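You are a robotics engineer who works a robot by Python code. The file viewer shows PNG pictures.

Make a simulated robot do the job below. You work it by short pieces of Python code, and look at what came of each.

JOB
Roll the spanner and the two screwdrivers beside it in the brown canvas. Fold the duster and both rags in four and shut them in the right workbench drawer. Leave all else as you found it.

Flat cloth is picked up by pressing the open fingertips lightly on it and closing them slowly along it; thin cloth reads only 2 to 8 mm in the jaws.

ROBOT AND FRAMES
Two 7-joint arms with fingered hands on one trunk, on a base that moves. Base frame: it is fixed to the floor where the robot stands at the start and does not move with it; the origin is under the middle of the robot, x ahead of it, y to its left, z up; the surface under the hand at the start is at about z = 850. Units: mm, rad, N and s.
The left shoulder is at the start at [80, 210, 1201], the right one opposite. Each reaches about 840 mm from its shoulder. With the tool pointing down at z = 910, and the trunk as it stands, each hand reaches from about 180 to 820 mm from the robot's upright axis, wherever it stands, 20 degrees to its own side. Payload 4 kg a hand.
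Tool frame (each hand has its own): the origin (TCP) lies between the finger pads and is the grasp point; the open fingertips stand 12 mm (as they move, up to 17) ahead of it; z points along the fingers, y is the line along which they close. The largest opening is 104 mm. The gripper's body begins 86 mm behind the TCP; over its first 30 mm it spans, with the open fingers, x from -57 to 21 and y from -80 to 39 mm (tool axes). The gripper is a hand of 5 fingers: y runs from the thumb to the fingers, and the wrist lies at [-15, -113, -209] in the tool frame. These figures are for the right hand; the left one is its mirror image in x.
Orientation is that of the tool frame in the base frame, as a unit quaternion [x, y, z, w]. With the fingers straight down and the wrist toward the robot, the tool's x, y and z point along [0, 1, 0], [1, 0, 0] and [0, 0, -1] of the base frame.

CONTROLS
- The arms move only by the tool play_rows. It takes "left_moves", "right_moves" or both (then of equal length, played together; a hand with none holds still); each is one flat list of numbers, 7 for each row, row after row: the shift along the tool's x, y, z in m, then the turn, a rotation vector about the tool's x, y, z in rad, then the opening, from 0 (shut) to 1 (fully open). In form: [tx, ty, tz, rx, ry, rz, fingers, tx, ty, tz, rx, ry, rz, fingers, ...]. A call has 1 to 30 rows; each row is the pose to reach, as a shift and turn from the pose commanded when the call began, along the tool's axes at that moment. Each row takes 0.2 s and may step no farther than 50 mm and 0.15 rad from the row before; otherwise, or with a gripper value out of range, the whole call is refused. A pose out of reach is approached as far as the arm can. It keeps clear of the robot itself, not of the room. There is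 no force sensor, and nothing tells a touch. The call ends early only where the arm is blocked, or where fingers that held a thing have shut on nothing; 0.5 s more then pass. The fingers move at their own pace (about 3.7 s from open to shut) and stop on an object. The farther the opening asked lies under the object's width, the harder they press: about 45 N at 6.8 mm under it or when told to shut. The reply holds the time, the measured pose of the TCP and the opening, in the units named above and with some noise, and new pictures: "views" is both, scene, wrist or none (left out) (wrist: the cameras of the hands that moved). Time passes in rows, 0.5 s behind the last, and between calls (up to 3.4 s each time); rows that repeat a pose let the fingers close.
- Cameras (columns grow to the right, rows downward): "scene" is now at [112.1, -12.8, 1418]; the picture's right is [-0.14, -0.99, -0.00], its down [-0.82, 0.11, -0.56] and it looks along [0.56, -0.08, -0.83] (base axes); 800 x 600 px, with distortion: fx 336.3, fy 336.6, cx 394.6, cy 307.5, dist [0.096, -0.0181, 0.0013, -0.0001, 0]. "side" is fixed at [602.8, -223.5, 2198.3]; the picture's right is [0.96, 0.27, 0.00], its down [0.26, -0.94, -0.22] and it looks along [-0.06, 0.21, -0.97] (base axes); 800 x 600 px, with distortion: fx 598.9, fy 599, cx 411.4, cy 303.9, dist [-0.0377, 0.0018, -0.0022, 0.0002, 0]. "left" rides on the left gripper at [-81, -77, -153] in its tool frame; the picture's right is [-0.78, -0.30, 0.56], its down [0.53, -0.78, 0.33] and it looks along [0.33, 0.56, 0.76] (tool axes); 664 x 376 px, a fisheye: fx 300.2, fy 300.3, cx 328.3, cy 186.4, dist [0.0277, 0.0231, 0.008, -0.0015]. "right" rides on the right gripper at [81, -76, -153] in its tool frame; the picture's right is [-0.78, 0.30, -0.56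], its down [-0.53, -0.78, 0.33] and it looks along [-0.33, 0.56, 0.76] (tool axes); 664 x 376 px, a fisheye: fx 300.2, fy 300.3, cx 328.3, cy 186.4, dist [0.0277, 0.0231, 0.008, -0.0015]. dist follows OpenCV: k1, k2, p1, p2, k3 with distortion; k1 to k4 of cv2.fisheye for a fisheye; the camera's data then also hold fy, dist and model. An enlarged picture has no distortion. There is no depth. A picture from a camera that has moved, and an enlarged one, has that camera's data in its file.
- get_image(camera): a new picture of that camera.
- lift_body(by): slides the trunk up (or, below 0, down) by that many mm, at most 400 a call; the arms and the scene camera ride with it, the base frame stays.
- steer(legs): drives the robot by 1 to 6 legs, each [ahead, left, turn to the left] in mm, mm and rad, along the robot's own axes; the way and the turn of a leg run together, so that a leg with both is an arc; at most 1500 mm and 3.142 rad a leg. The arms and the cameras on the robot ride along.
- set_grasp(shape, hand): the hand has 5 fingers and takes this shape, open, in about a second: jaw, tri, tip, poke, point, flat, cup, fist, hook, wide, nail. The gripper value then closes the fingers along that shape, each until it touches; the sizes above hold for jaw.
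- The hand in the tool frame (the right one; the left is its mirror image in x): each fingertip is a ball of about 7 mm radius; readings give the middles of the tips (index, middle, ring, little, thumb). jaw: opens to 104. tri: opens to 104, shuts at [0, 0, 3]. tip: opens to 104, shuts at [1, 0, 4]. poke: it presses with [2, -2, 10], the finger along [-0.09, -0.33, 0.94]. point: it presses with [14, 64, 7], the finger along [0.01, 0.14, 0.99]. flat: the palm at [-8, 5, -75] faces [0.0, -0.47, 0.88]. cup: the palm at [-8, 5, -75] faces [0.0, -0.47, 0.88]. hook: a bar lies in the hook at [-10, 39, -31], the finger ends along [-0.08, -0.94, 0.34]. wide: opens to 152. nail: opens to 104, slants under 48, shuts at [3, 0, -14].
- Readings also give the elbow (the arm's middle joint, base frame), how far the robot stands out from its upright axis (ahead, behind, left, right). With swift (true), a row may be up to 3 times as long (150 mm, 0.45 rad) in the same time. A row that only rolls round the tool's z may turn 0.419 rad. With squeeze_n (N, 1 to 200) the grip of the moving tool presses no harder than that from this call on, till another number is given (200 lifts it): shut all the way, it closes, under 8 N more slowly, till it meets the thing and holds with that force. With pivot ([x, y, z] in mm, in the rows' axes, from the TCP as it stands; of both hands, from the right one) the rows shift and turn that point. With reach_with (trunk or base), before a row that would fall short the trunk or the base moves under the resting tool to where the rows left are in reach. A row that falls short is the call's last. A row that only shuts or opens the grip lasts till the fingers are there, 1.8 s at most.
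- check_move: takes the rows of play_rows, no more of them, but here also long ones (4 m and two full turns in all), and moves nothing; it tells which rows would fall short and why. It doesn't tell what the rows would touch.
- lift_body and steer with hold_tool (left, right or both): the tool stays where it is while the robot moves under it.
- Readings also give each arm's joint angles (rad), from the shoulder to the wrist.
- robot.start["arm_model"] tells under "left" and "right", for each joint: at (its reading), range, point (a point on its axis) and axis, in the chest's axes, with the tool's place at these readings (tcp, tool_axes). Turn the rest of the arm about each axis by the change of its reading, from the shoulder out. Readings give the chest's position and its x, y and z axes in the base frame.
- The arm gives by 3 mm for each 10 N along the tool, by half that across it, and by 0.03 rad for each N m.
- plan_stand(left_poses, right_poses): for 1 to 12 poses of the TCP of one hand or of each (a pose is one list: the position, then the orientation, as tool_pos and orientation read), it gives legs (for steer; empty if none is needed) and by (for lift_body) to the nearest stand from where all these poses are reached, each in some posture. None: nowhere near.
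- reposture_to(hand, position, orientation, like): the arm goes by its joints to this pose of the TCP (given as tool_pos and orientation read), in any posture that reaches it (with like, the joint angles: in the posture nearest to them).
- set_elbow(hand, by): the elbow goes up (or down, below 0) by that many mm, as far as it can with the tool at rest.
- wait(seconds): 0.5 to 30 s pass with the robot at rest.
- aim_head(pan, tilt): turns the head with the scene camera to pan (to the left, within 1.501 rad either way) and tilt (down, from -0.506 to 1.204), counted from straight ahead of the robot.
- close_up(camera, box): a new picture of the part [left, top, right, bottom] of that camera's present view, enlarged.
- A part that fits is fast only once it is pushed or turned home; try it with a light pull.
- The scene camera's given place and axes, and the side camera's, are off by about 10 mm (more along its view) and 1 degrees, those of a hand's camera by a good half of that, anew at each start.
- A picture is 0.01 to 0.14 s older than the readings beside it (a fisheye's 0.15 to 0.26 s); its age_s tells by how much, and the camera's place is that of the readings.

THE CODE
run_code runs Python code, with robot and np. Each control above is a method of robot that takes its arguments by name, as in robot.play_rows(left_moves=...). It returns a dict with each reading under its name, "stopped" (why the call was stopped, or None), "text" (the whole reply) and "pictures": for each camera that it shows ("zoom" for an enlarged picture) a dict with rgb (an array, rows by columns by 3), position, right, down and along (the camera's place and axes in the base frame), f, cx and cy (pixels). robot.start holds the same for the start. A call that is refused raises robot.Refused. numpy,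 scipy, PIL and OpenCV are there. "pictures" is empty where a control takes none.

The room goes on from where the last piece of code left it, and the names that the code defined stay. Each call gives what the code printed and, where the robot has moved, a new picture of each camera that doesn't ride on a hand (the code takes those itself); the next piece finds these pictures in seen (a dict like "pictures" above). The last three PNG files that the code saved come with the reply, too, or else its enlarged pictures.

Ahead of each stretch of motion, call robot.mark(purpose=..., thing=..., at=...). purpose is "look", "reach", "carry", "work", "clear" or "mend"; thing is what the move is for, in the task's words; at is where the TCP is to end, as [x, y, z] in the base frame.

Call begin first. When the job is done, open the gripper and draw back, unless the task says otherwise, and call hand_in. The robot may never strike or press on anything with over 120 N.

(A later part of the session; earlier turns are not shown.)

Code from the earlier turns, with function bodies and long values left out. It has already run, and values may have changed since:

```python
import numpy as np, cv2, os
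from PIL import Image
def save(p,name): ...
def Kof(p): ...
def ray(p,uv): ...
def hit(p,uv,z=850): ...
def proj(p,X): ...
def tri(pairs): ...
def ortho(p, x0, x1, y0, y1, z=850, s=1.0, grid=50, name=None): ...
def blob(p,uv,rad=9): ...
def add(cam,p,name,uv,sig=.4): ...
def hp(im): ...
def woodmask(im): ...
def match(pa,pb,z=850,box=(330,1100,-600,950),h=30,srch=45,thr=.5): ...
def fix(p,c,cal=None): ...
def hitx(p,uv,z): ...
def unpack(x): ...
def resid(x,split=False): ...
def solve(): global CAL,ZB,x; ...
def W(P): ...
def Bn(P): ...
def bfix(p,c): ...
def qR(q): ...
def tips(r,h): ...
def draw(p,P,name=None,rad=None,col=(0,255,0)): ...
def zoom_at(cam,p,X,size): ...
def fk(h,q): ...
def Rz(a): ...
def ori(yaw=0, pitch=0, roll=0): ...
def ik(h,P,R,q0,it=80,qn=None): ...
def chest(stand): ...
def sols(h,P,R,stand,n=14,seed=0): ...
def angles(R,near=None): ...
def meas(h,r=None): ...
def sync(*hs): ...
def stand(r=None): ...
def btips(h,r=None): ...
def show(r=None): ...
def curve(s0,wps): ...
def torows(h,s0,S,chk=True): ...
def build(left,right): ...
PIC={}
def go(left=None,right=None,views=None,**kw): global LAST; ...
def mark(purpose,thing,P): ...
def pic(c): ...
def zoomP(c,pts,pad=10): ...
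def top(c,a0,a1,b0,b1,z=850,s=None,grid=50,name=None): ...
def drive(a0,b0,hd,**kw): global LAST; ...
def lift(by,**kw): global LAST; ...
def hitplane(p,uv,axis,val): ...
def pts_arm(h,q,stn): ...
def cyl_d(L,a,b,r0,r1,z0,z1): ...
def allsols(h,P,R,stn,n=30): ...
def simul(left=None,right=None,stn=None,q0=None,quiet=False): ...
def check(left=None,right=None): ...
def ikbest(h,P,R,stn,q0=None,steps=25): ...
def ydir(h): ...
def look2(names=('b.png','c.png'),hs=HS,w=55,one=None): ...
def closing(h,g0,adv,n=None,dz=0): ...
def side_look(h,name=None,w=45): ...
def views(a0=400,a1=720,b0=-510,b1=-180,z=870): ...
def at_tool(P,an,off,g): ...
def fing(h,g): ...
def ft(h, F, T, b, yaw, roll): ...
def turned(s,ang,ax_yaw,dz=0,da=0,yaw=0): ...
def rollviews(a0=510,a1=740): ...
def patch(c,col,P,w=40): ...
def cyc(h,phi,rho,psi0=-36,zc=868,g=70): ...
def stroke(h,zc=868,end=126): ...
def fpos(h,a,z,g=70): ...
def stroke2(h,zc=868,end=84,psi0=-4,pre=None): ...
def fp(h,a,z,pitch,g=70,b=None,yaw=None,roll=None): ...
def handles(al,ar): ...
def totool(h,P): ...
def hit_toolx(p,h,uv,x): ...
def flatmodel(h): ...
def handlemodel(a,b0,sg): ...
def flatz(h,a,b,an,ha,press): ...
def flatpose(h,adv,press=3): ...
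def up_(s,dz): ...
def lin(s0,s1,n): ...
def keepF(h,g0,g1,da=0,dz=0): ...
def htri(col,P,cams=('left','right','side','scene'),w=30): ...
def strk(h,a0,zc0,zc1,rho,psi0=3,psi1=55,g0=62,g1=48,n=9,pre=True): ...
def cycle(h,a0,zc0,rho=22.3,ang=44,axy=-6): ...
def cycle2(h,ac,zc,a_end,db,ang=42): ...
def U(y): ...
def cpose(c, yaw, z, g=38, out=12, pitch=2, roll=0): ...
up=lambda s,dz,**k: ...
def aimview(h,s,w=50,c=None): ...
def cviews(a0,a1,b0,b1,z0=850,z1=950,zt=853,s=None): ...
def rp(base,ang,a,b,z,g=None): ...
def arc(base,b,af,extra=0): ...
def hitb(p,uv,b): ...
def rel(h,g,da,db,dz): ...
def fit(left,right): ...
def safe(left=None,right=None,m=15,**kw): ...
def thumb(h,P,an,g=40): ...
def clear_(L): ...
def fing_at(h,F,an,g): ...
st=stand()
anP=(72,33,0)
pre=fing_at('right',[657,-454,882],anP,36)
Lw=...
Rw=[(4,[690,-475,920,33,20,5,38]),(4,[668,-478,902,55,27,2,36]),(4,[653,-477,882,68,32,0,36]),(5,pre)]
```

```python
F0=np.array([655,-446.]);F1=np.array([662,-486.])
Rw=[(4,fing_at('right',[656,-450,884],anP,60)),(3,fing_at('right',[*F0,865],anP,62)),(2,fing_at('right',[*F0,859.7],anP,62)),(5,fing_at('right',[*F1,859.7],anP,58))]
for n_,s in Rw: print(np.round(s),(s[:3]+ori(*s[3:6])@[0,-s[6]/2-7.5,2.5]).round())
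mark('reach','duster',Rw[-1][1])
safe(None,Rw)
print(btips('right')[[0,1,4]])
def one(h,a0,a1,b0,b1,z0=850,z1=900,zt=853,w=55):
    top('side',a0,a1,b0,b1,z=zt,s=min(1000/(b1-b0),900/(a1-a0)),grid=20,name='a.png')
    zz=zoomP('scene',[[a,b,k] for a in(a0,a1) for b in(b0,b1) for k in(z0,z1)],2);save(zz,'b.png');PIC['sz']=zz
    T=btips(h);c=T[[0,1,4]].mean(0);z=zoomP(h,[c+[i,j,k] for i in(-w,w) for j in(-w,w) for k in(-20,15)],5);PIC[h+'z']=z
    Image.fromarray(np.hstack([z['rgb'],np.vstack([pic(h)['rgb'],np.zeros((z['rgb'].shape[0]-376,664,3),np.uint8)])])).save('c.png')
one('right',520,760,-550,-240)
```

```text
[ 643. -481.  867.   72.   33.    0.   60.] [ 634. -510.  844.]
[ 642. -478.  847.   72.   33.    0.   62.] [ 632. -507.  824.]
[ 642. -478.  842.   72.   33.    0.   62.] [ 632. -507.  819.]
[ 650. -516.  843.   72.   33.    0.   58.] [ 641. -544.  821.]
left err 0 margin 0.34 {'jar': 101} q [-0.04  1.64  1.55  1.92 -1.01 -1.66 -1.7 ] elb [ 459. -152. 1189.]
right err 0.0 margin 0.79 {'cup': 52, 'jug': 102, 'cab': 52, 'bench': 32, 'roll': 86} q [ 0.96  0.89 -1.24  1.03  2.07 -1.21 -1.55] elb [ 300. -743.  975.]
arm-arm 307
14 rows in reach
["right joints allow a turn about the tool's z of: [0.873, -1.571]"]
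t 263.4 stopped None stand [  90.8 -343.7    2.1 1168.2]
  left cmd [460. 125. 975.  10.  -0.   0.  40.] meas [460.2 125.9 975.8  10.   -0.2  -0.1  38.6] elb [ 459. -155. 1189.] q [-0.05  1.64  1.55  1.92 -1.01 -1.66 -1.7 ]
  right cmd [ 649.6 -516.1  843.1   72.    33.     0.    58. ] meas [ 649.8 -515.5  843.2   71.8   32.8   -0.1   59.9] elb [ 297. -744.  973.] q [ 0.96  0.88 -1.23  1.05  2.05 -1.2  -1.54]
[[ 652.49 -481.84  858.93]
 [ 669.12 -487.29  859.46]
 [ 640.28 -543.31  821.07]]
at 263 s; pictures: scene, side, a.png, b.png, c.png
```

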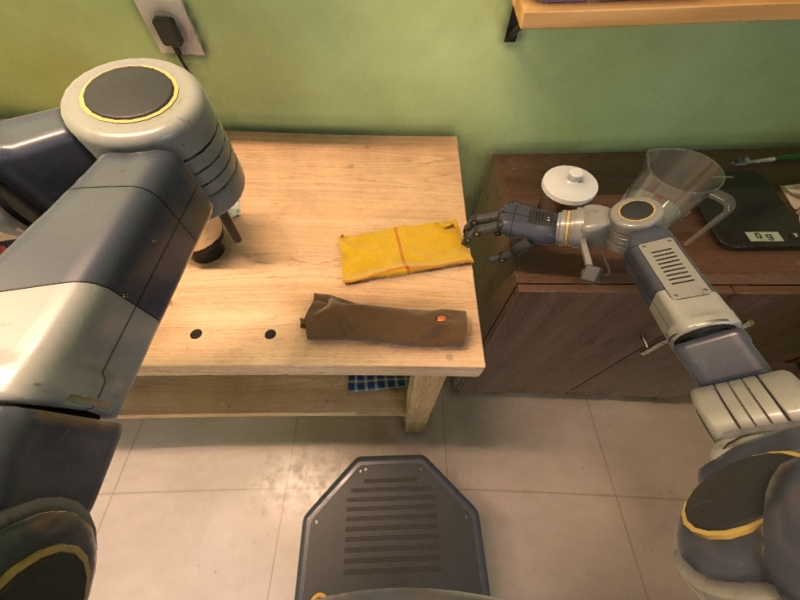

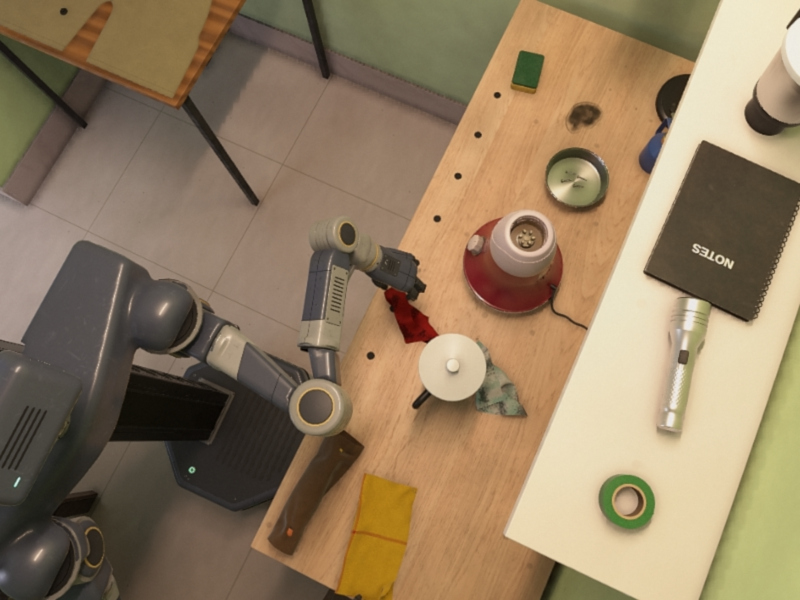

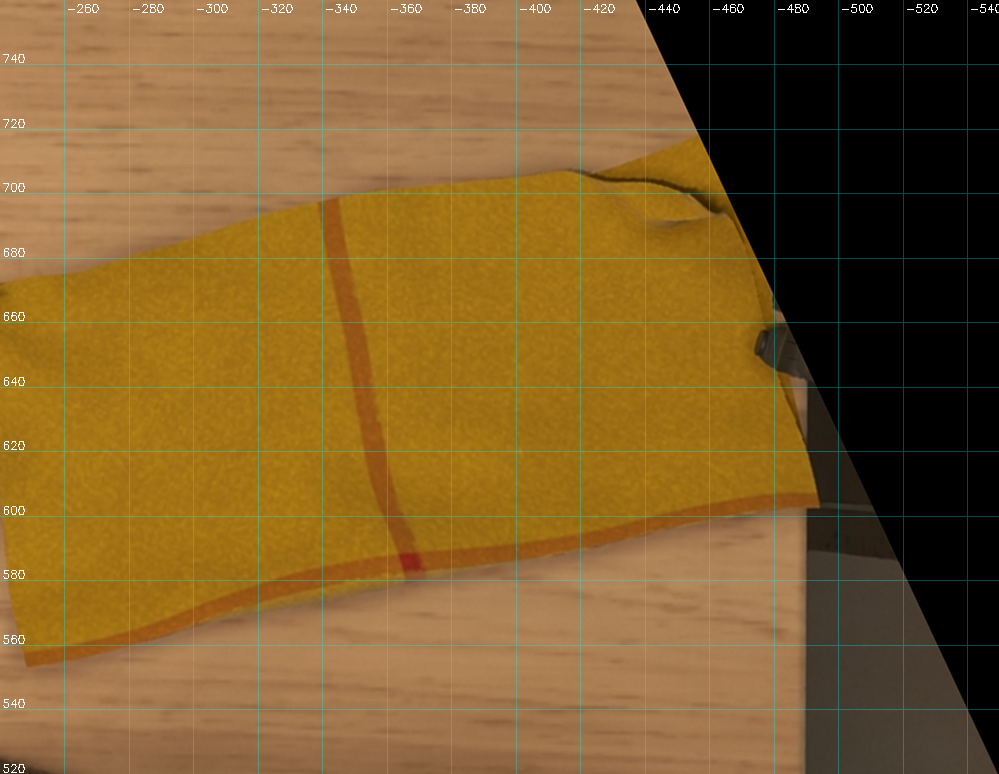

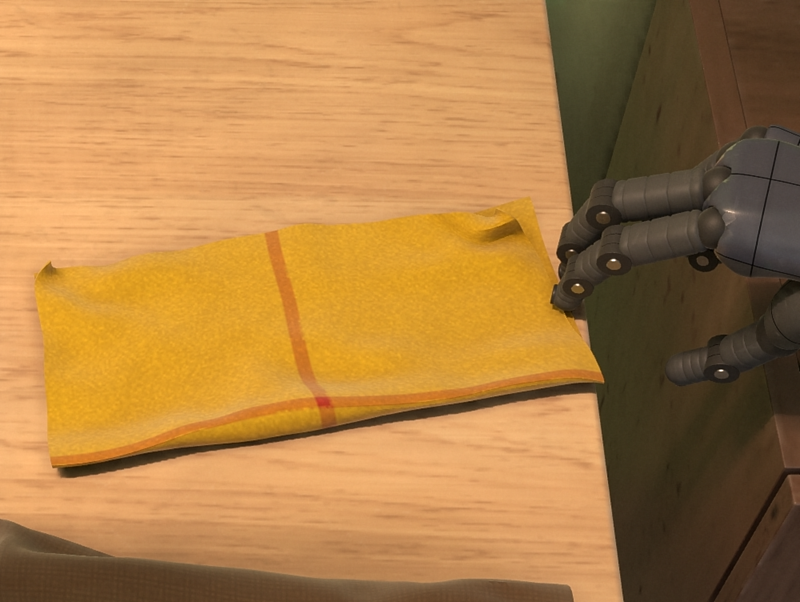

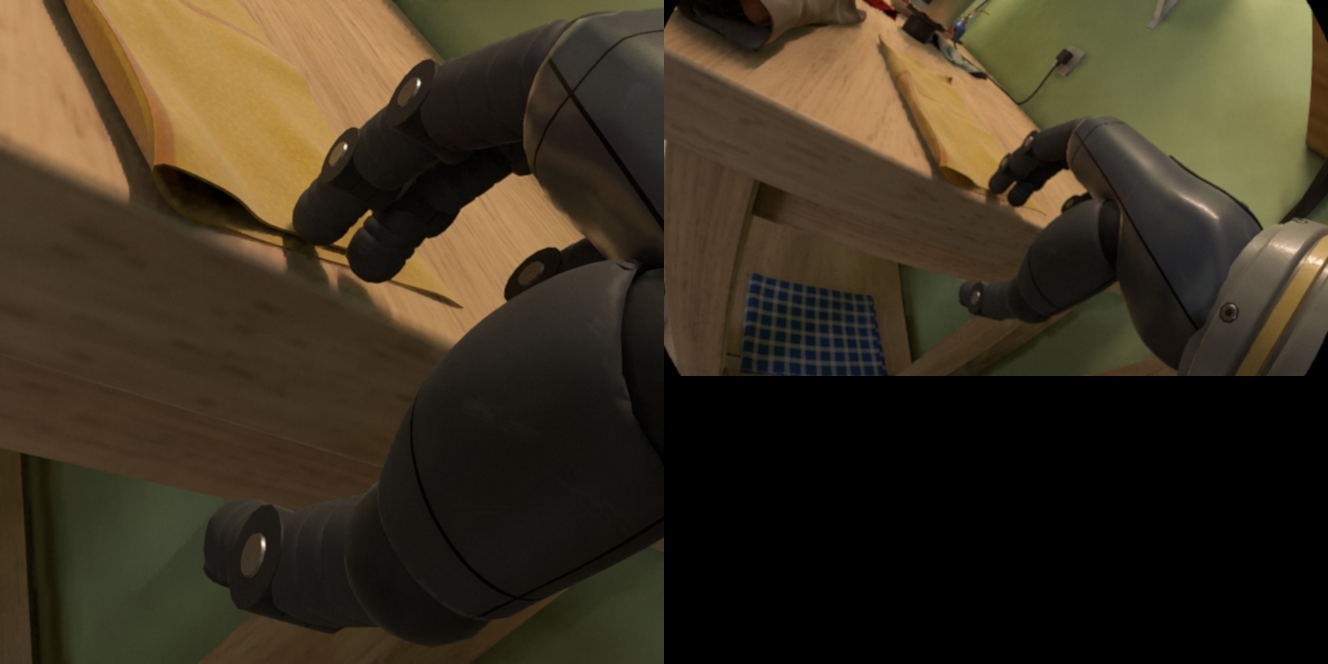

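```python
ze=zoomP('right',[[a,b,k] for a in(425,505) for b in(-470,-440) for k in(850,895)],4)
Rw=[(2,fing_at('right',[661,-480,869],anP,60)),(3,fing_at('right',[656,-450,868],anP,62)),(3,fing_at('right',[*F0,856.6],anP,62)),(5,fing_at('right',[662,-485,856.6],anP,58))]
mark('mend','duster',Rw[-1][1])
safe(None,Rw)
print(btips('right')[[0,1,4]])
one('right',520,760,-550,-240)
Image.fromarray(np.hstack([ze['rgb'],PIC['rightz']['rgb']])).save('c.png')
```

```text
left err 0 margin 0.34 {'jar': 100} q [-0.05  1.64  1.55  1.92 -1.01 -1.66 -1.7 ] elb [ 460. -152. 1190.]
right err 0.0 margin 0.79 {'cup': 53, 'jug': 102, 'cab': 50, 'bench': 29, 'roll': 86} q [ 0.95  0.88 -1.23  1.02  2.06 -1.21 -1.56] elb [ 300. -741.  973.]
arm-arm 307
13 rows in reach
["right joints allow a turn about the tool's z of: [0.873, -1.571]"]
t 266.5 stopped None stand [  90.4 -343.6    2.1 1167.6]
  left cmd [460. 125. 975.  10.  -0.   0.  40.] meas [459.9 126.1 975.9  10.   -0.2  -0.2  38.6] elb [ 460. -156. 1189.] q [-0.05  1.64  1.55  1.92 -1.01 -1.66 -1.7 ]
  right cmd [ 649.6 -515.1  840.    72.    33.     0.    58. ] meas [ 649.4 -515.2  840.5   71.8   33.    -0.    58.1] elb [ 297. -744.  973.] q [ 0.96  0.89 -1.24  1.04  2.06 -1.2  -1.55]
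[[ 651.36 -481.06  857.04]
 [ 668.62 -486.52  857.44]
 [ 639.81 -541.32  818.73]]
at 267 s; pictures: scene, side, a.png, b.png, c.png
```

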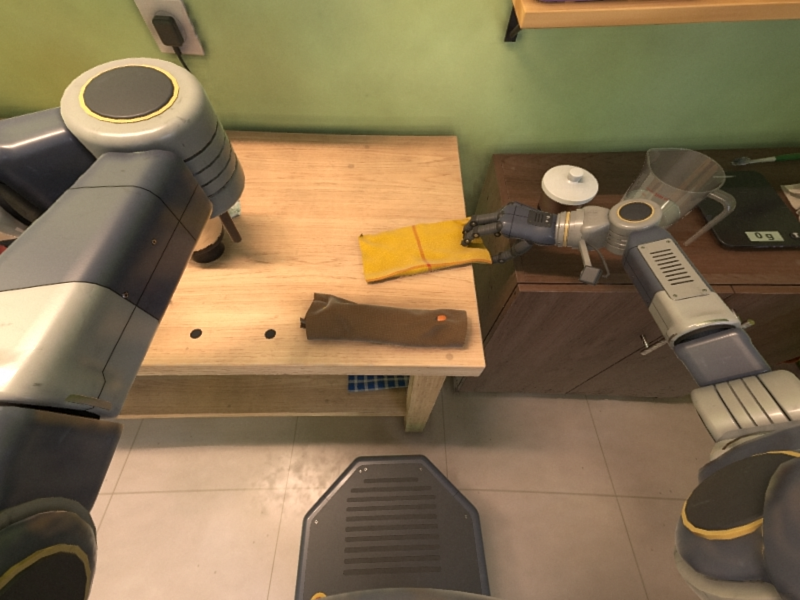

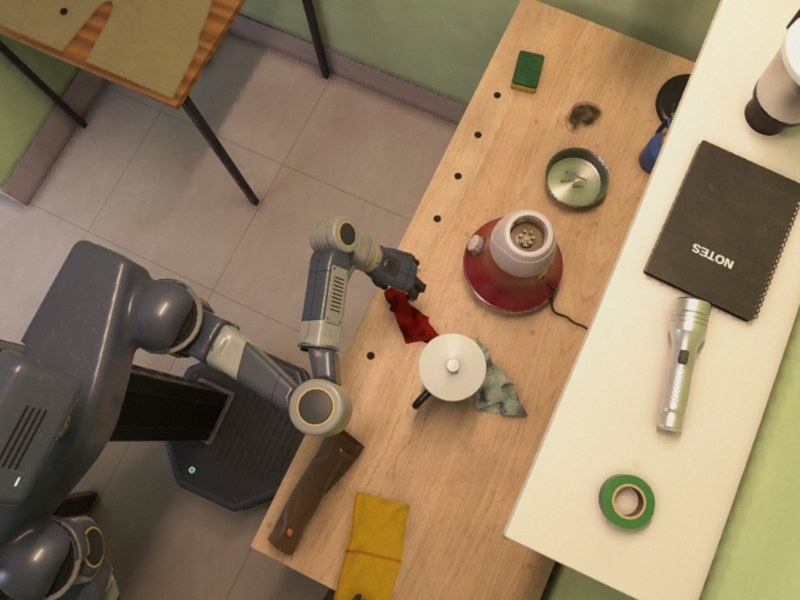

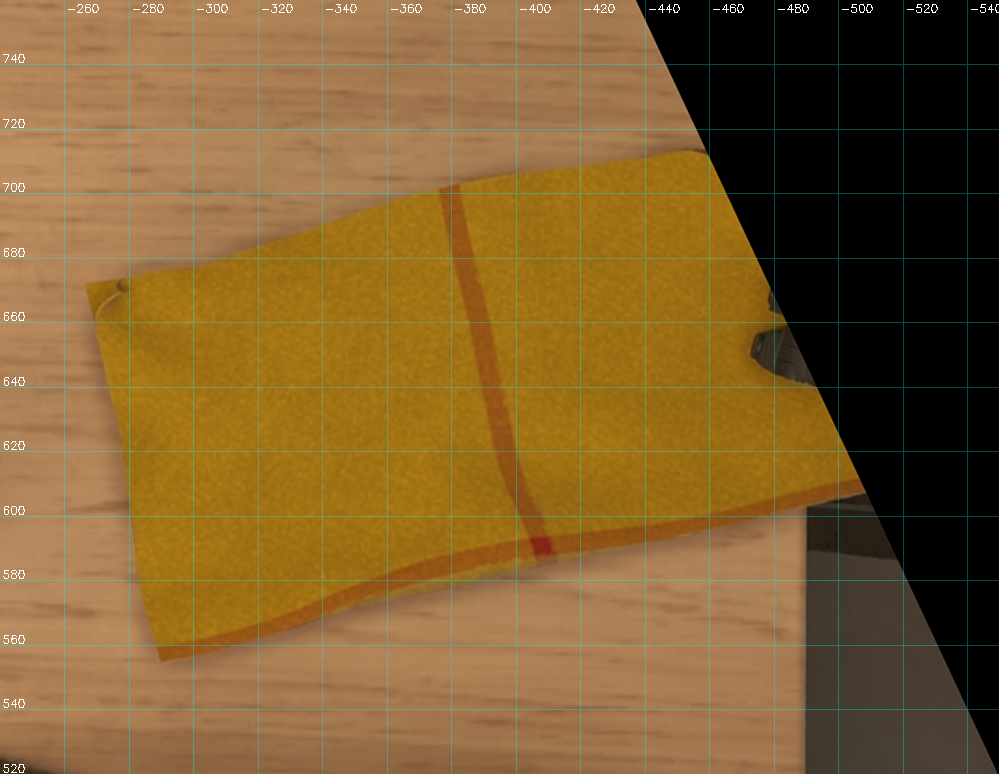

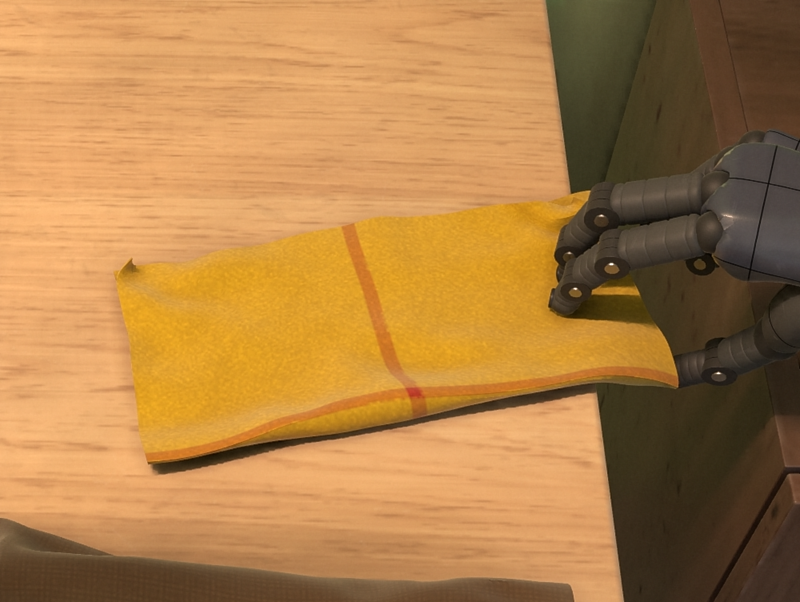

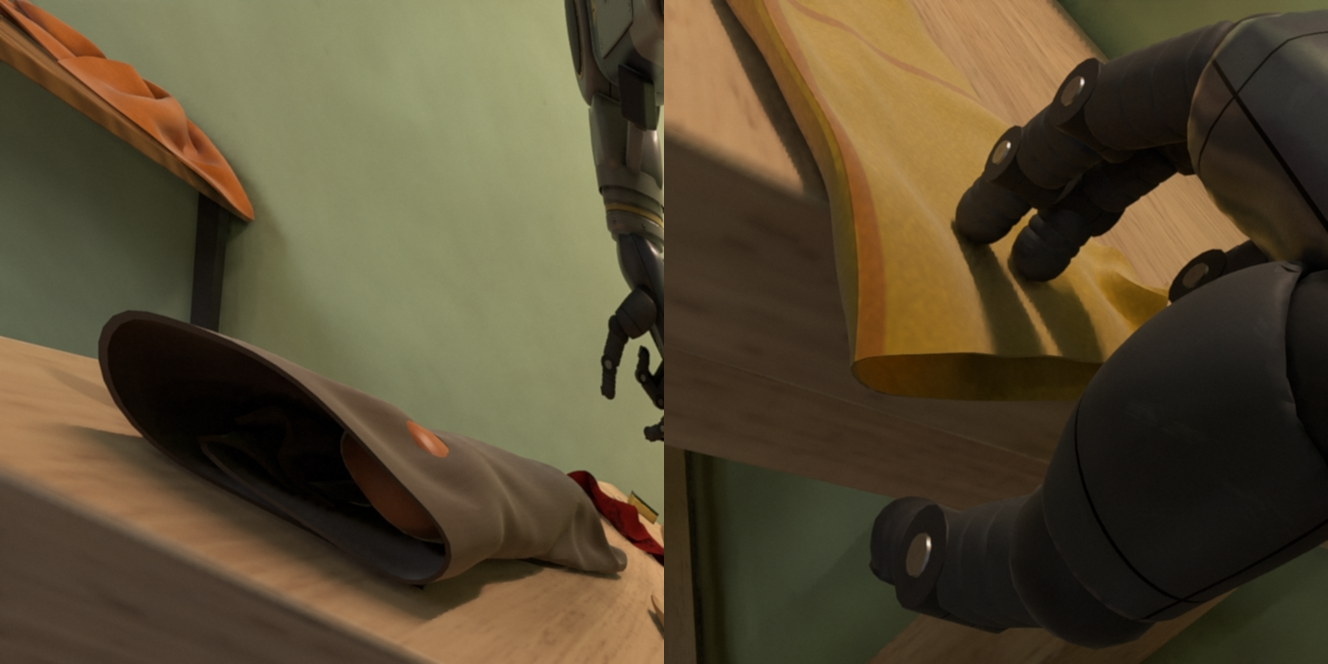

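```python
def closeF(h,F0,F1,an,g0,step=5.3,hold=2):
    gs=list(np.arange(g0-step,3,-step))+[0];out=[]
    for g in gs:
        f=np.clip((30-g)/26,0,1);F=np.array(F0,float)*(1-f)+np.array(F1,float)*f
        s=fing_at(h,F,an,max(g,3));s[6]=g;out.append(s)
    return np.array(out+[out[-1]]*hold)
mark('work','duster',[655,-495,855])
go(None,closeF('right',[662,-485,856.6],[662.5,-488,858.5],anP,58),squeeze_n=8)
print(btips('right')[[0,1,4]])
one('right',520,760,-550,-240)
```

```text
["right joints allow a turn about the tool's z of: [0.698, -1.745]"]
t 269.9 stopped None stand [  90.7 -344.1    2.  1167.6]
  left cmd [460. 125. 975.  10.  -0.   0.  40.] meas [460.1 125.5 976.   10.   -0.2  -0.1  38.6] elb [ 460. -156. 1189.] q [-0.05  1.64  1.55  1.92 -1.01 -1.66 -1.7 ]
  right cmd [ 657.2 -496.2  856.9   72.    33.     0.     0. ] meas [ 657.3 -496.9  856.8   71.8   32.8   -0.1    5.1] elb [ 305. -743.  977.] q [ 0.92  0.9  -1.23  1.08  2.05 -1.16 -1.48]
[[ 651.28 -486.33  857.54]
 [ 668.73 -490.56  859.57]
 [ 655.91 -501.05  851.16]]
at 270 s; pictures: scene, side, a.png, b.png, c.png
```

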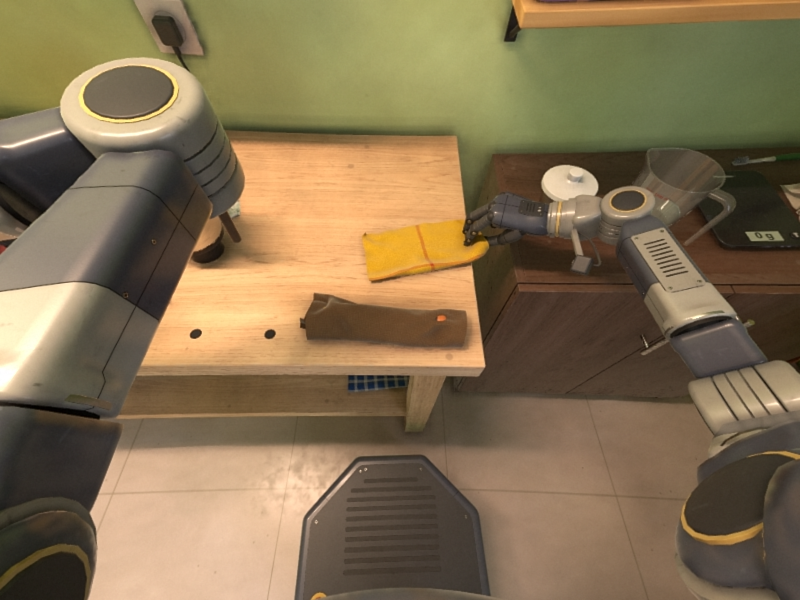

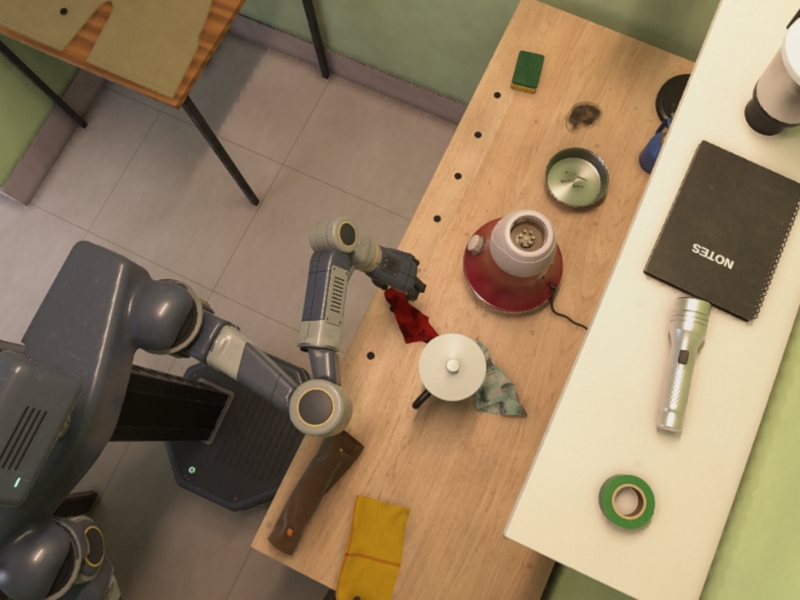

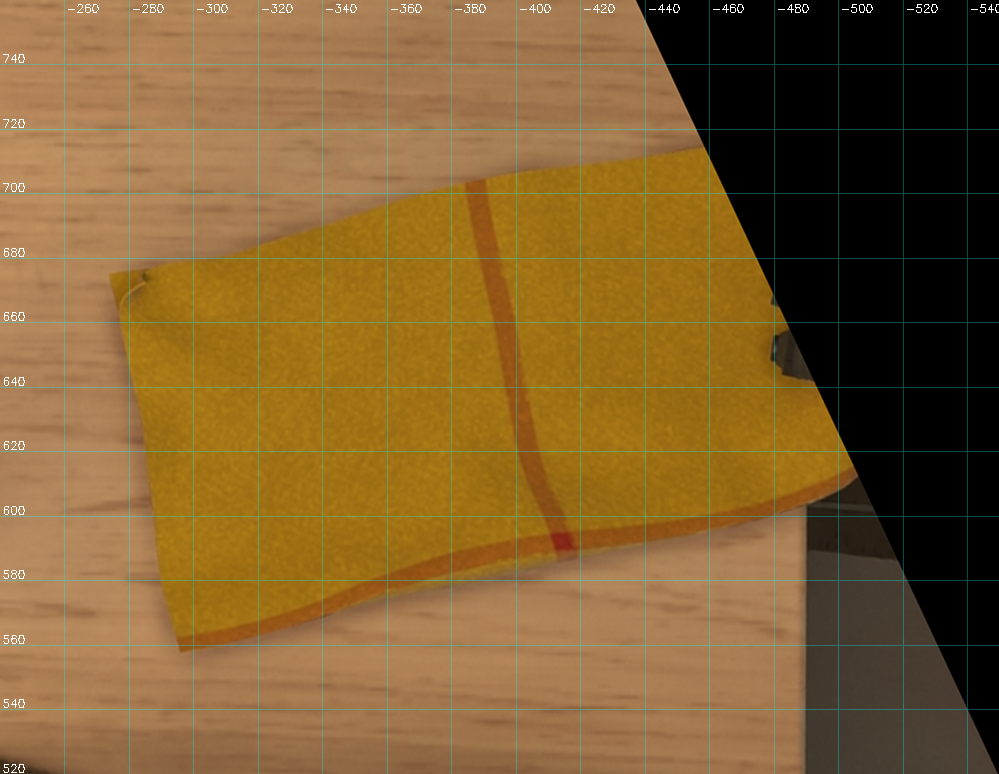

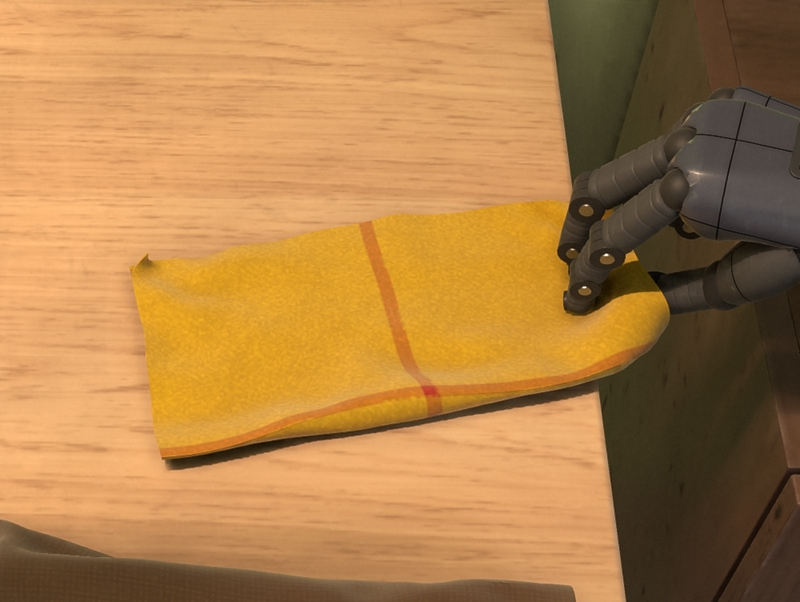

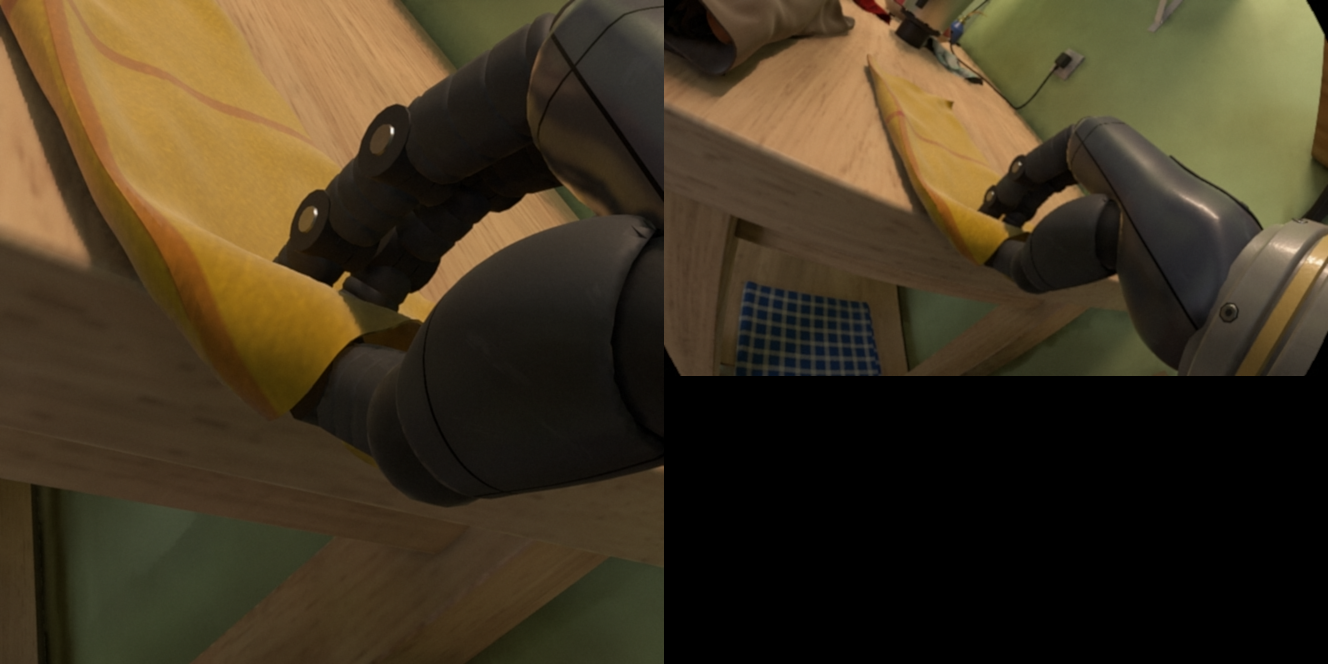

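```python
z1=zoomP('right',[[a,b,k] for a in(610,670) for b in(-545,-480) for k in(820,870)],2)
g_=lambda im,gam=.6:(255*(im/255.)**gam).astype(np.uint8)
z2=zoomP('scene',[[a,b,k] for a in(600,730) for b in(-560,-470) for k in(820,880)],2)
Image.fromarray(g_(z1['rgb'])).save('a.png');Image.fromarray(z2['rgb']).save('b.png')
```

```text
at 270 s; pictures: a.png, b.png
```

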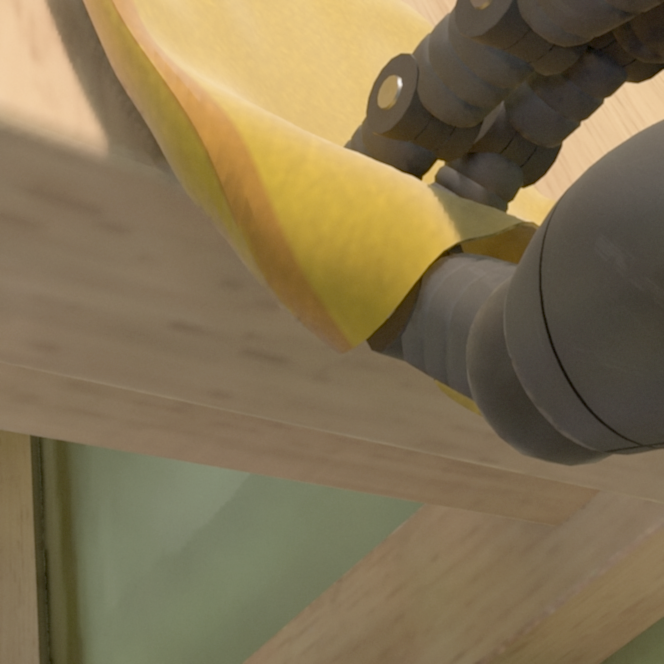

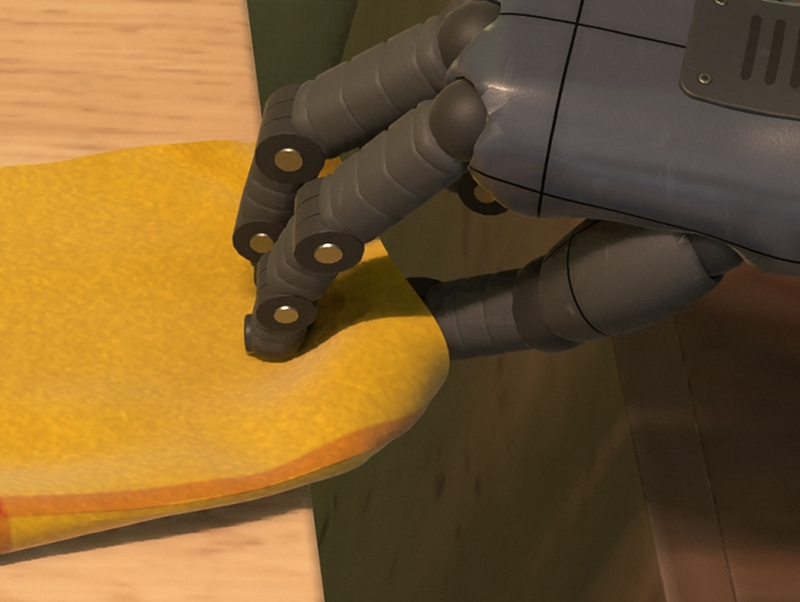

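```python
gs=np.arange(5.3,78,5.3)
A=np.array([fing_at('right',[662,-486,857.3],anP,g) for g in gs])
mark('mend','duster',A[-1])
go(None,A)
print(btips('right')[[0,1,4]])
z1=zoomP('right',[[a,b,k] for a in(600,700) for b in(-560,-470) for k in(800,870)],2);z2=zoomP('scene',[[a,b,k] for a in(600,730) for b in(-560,-470) for k in(820,880)],2)
Image.fromarray(g_(z1['rgb'])).save('a.png');Image.fromarray(z2['rgb']).save('b.png')
```

```text
["right joints allow a turn about the tool's z of: [0.873, -1.571]"]
t 273.2 stopped None stand [  90.7 -343.7    2.1 1168.9]
  left cmd [460. 125. 975.  10.  -0.   0.  40.] meas [460.1 125.9 975.9  10.   -0.2  -0.1  38.6] elb [ 459. -155. 1189.] q [-0.05  1.64  1.55  1.92 -1.   -1.66 -1.7 ]
  right cmd [ 647.5 -522.6  836.3   72.    33.     0.    74.2] meas [ 647.3 -522.1  836.5   71.8   32.8   -0.1   72.6] elb [ 294. -746.  973.] q [ 0.97  0.88 -1.24  1.03  2.06 -1.21 -1.57]
[[ 651.65 -480.75  857.49]
 [ 668.69 -487.19  857.61]
 [ 635.81 -556.47  809.71]]
at 273 s; pictures: scene, side, a.png, b.png
```

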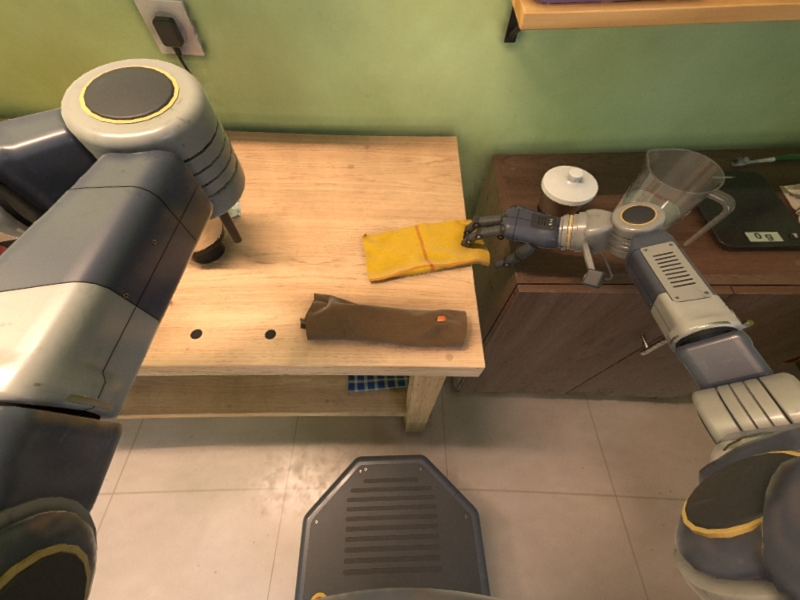

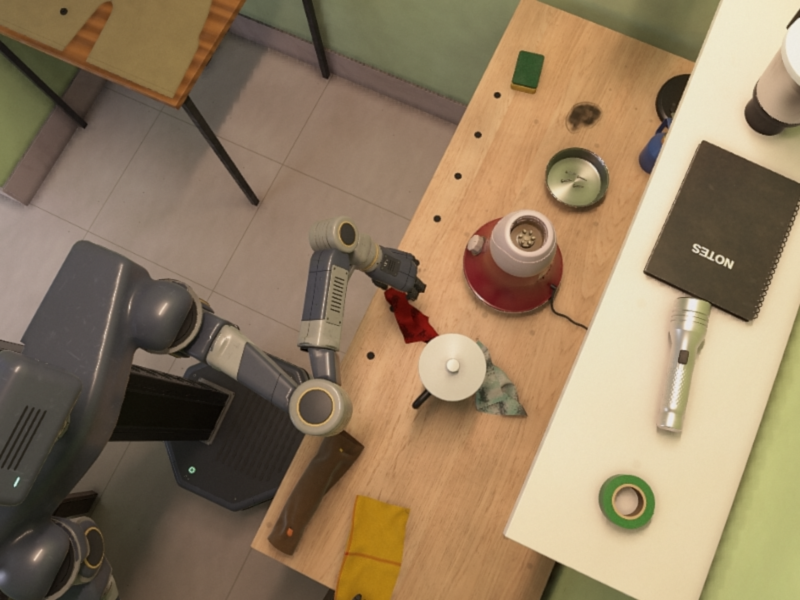

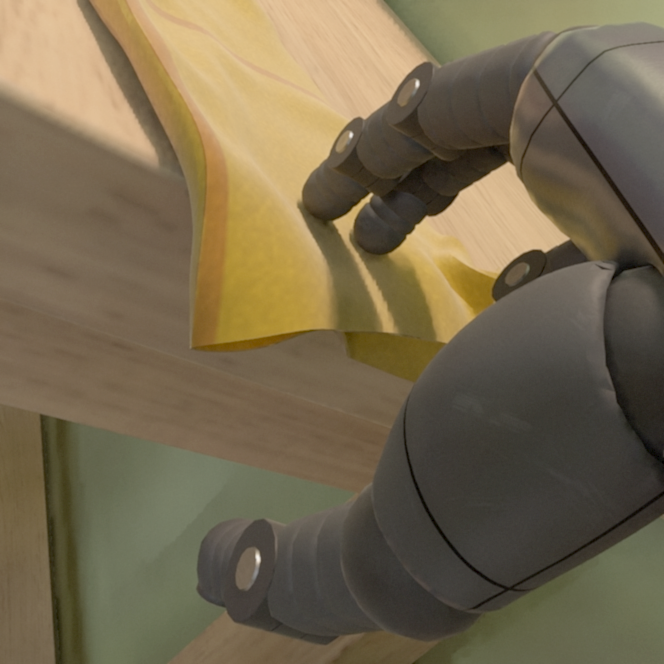

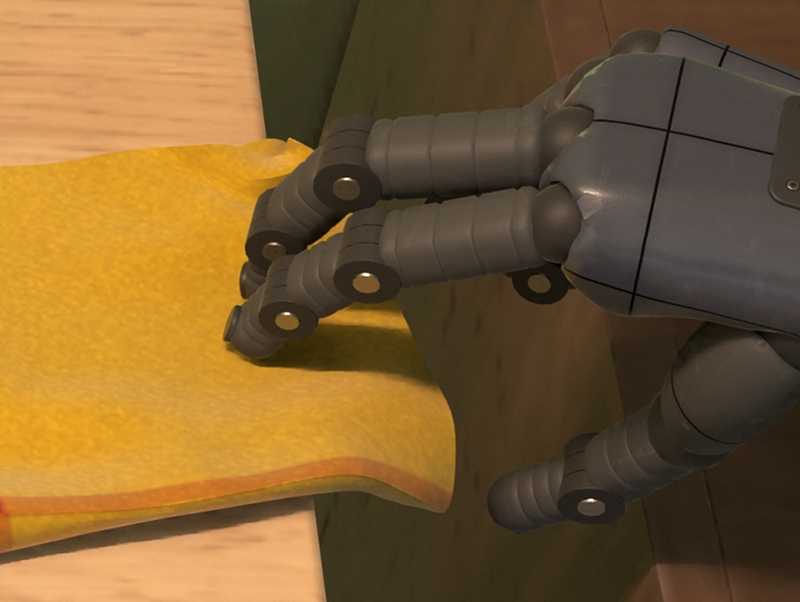

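```python
def thumb_at(T,an,g): return at_tool(T,an,[0,-g/2-7.5,2.6],g)
g0=74.2
Rw=[(3,fing_at('right',[659,-471,856.8],anP,g0)),(2,fing_at('right',[659,-470,864],anP,g0)),(4,thumb_at([646,-501,815],anP,g0))]
print([np.round(s[:3]+ori(*anP)@[-2.5,g0/2+7.3,3.8]) for n_,s in Rw])
safe(None,Rw,m=10)
print(btips('right')[[0,1,4]])
z1=zoomP('right',[[a,b,k] for a in(600,700) for b in(-540,-450) for k in(800,870)],2);z2=zoomP('scene',[[a,b,k] for a in(600,730) for b in(-540,-440) for k in(820,880)],2)
Image.fromarray(g_(z1['rgb'])).save('a.png');Image.fromarray(z2['rgb']).save('b.png')
```

```text
[array([ 659., -471.,  857.]), array([ 659., -470.,  864.]), array([ 672., -430.,  862.])]
left err 0 margin 0.34 {'jar': 100} q [-0.05  1.64  1.55  1.92 -1.   -1.66 -1.7 ] elb [ 460. -152. 1190.]
right err 0.0 margin 0.79 {'cup': 54, 'jug': 102, 'cab': 46, 'bench': 31, 'roll': 97} q [ 0.88  0.87 -1.25  1.07  2.05 -1.1  -1.5 ] elb [ 312. -729.  971.]
arm-arm 307
9 rows in reach
["right joints allow a turn about the tool's z of: [0.698, -1.745]"]
t 275.5 stopped None stand [  90.9 -343.6    2.1 1167.9]
  left cmd [460. 125. 975.  10.  -0.   0.  40.] meas [460.2 126.  975.9  10.   -0.2  -0.1  38.6] elb [ 459. -155. 1189.] q [-0.04  1.64  1.55  1.92 -1.01 -1.66 -1.7 ]
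  right cmd [ 657.1 -466.8  841.5   72.    33.     0.    74.2] meas [ 657.1 -466.5  841.2   71.8   32.8   -0.1   71.8] elb [ 309. -732.  970.] q [ 0.88  0.87 -1.25  1.09  2.04 -1.09 -1.49]
[[ 660.63 -426.17  861.43]
 [ 678.38 -431.44  861.7 ]
 [ 645.54 -500.9   814.41]]
at 275 s; pictures: scene, side, a.png, b.png
```

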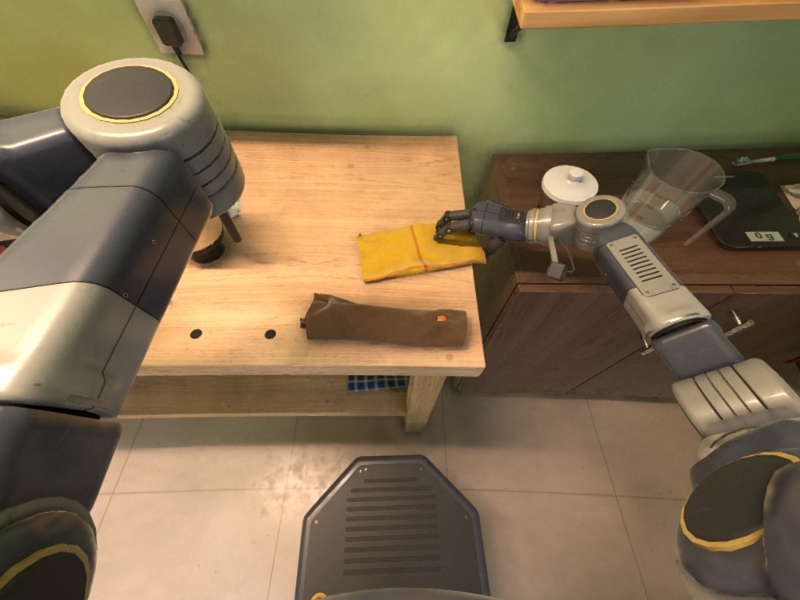

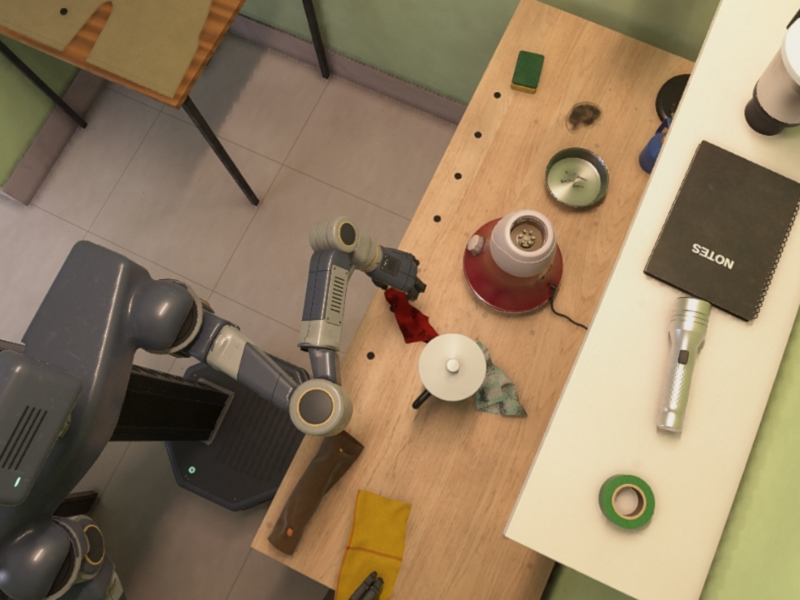

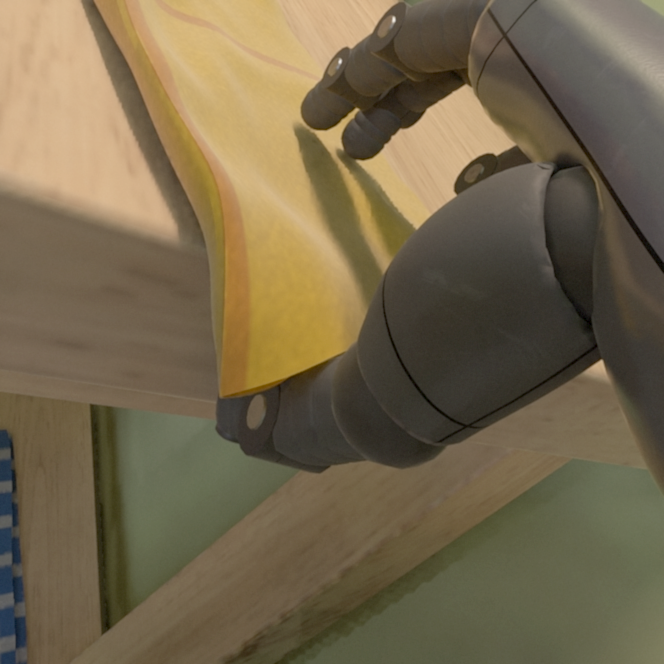

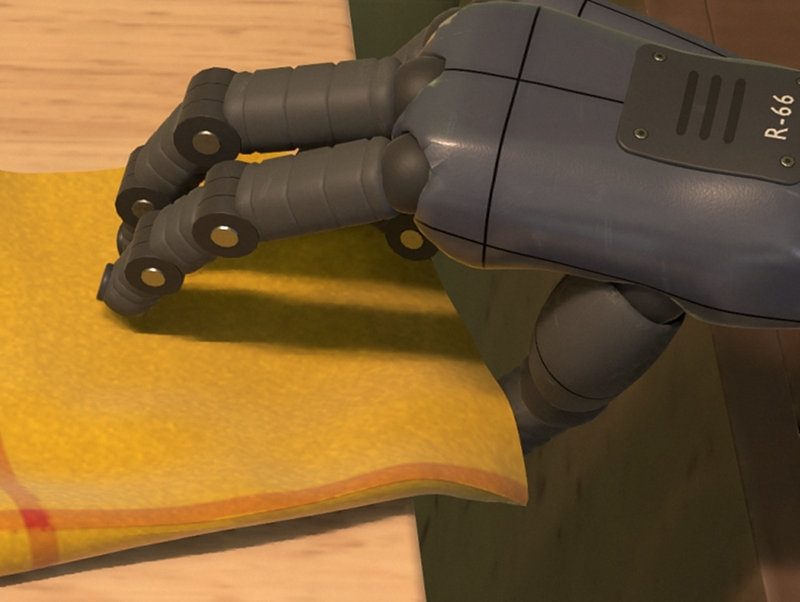

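```python
def scoop(h,Ta,Tb,an,g0,zF0=862.5,zF1=860,hold=2):
    R=ori(*an);out=[];gs=list(np.arange(g0-5.3,3,-5.3))+[0]
    for g in gs:
        ge=max(g,4);d=R@(np.array([-2.5,ge/2+7.3,3.8])-np.array([0,-ge/2-7.5,2.6]));zF=zF1+(zF0-zF1)*min(1,g/25)
        s=at_tool([Ta,Tb,zF-d[2]],an,[0,-ge/2-7.5,2.6],g);out.append(s)
    return np.array(out+[out[-1]]*hold)
A=scoop('right',650,-499,anP,g0)
mark('work','duster',A[-1])
go(None,A,squeeze_n=8)
print(btips('right')[[0,1,4]])
z1=zoomP('right',[[a,b,k] for a in(600,700) for b in(-540,-470) for k in(820,870)],2);z2=zoomP('scene',[[a,b,k] for a in(600,730) for b in(-540,-440) for k in(820,880)],2)
Image.fromarray(g_(z1['rgb'])).save('a.png');Image.fromarray(z2['rgb']).save('b.png')
```

```text
["right joints allow a turn about the tool's z of: [0.698, -1.745]"]
t 280.3 stopped None stand [  90.6 -344.     2.1 1168.1]
  left cmd [460. 125. 975.  10.  -0.   0.  40.] meas [460.  125.7 976.   10.   -0.2  -0.1  38.6] elb [ 460. -156. 1189.] q [-0.05  1.64  1.55  1.92 -1.01 -1.66 -1.7 ]
  right cmd [ 652.  -492.8  858.1   72.    33.     0.     0. ] meas [ 652.5 -492.8  858.4   71.8   32.8   -0.1   11.9] elb [ 302. -745.  978.] q [ 0.94  0.91 -1.26  1.11  2.06 -1.14 -1.47]
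[[ 647.98 -479.58  861.53]
 [ 664.71 -485.36  861.4 ]
 [ 650.64 -499.02  851.99]]
at 280 s; pictures: scene, side, a.png, b.png
```

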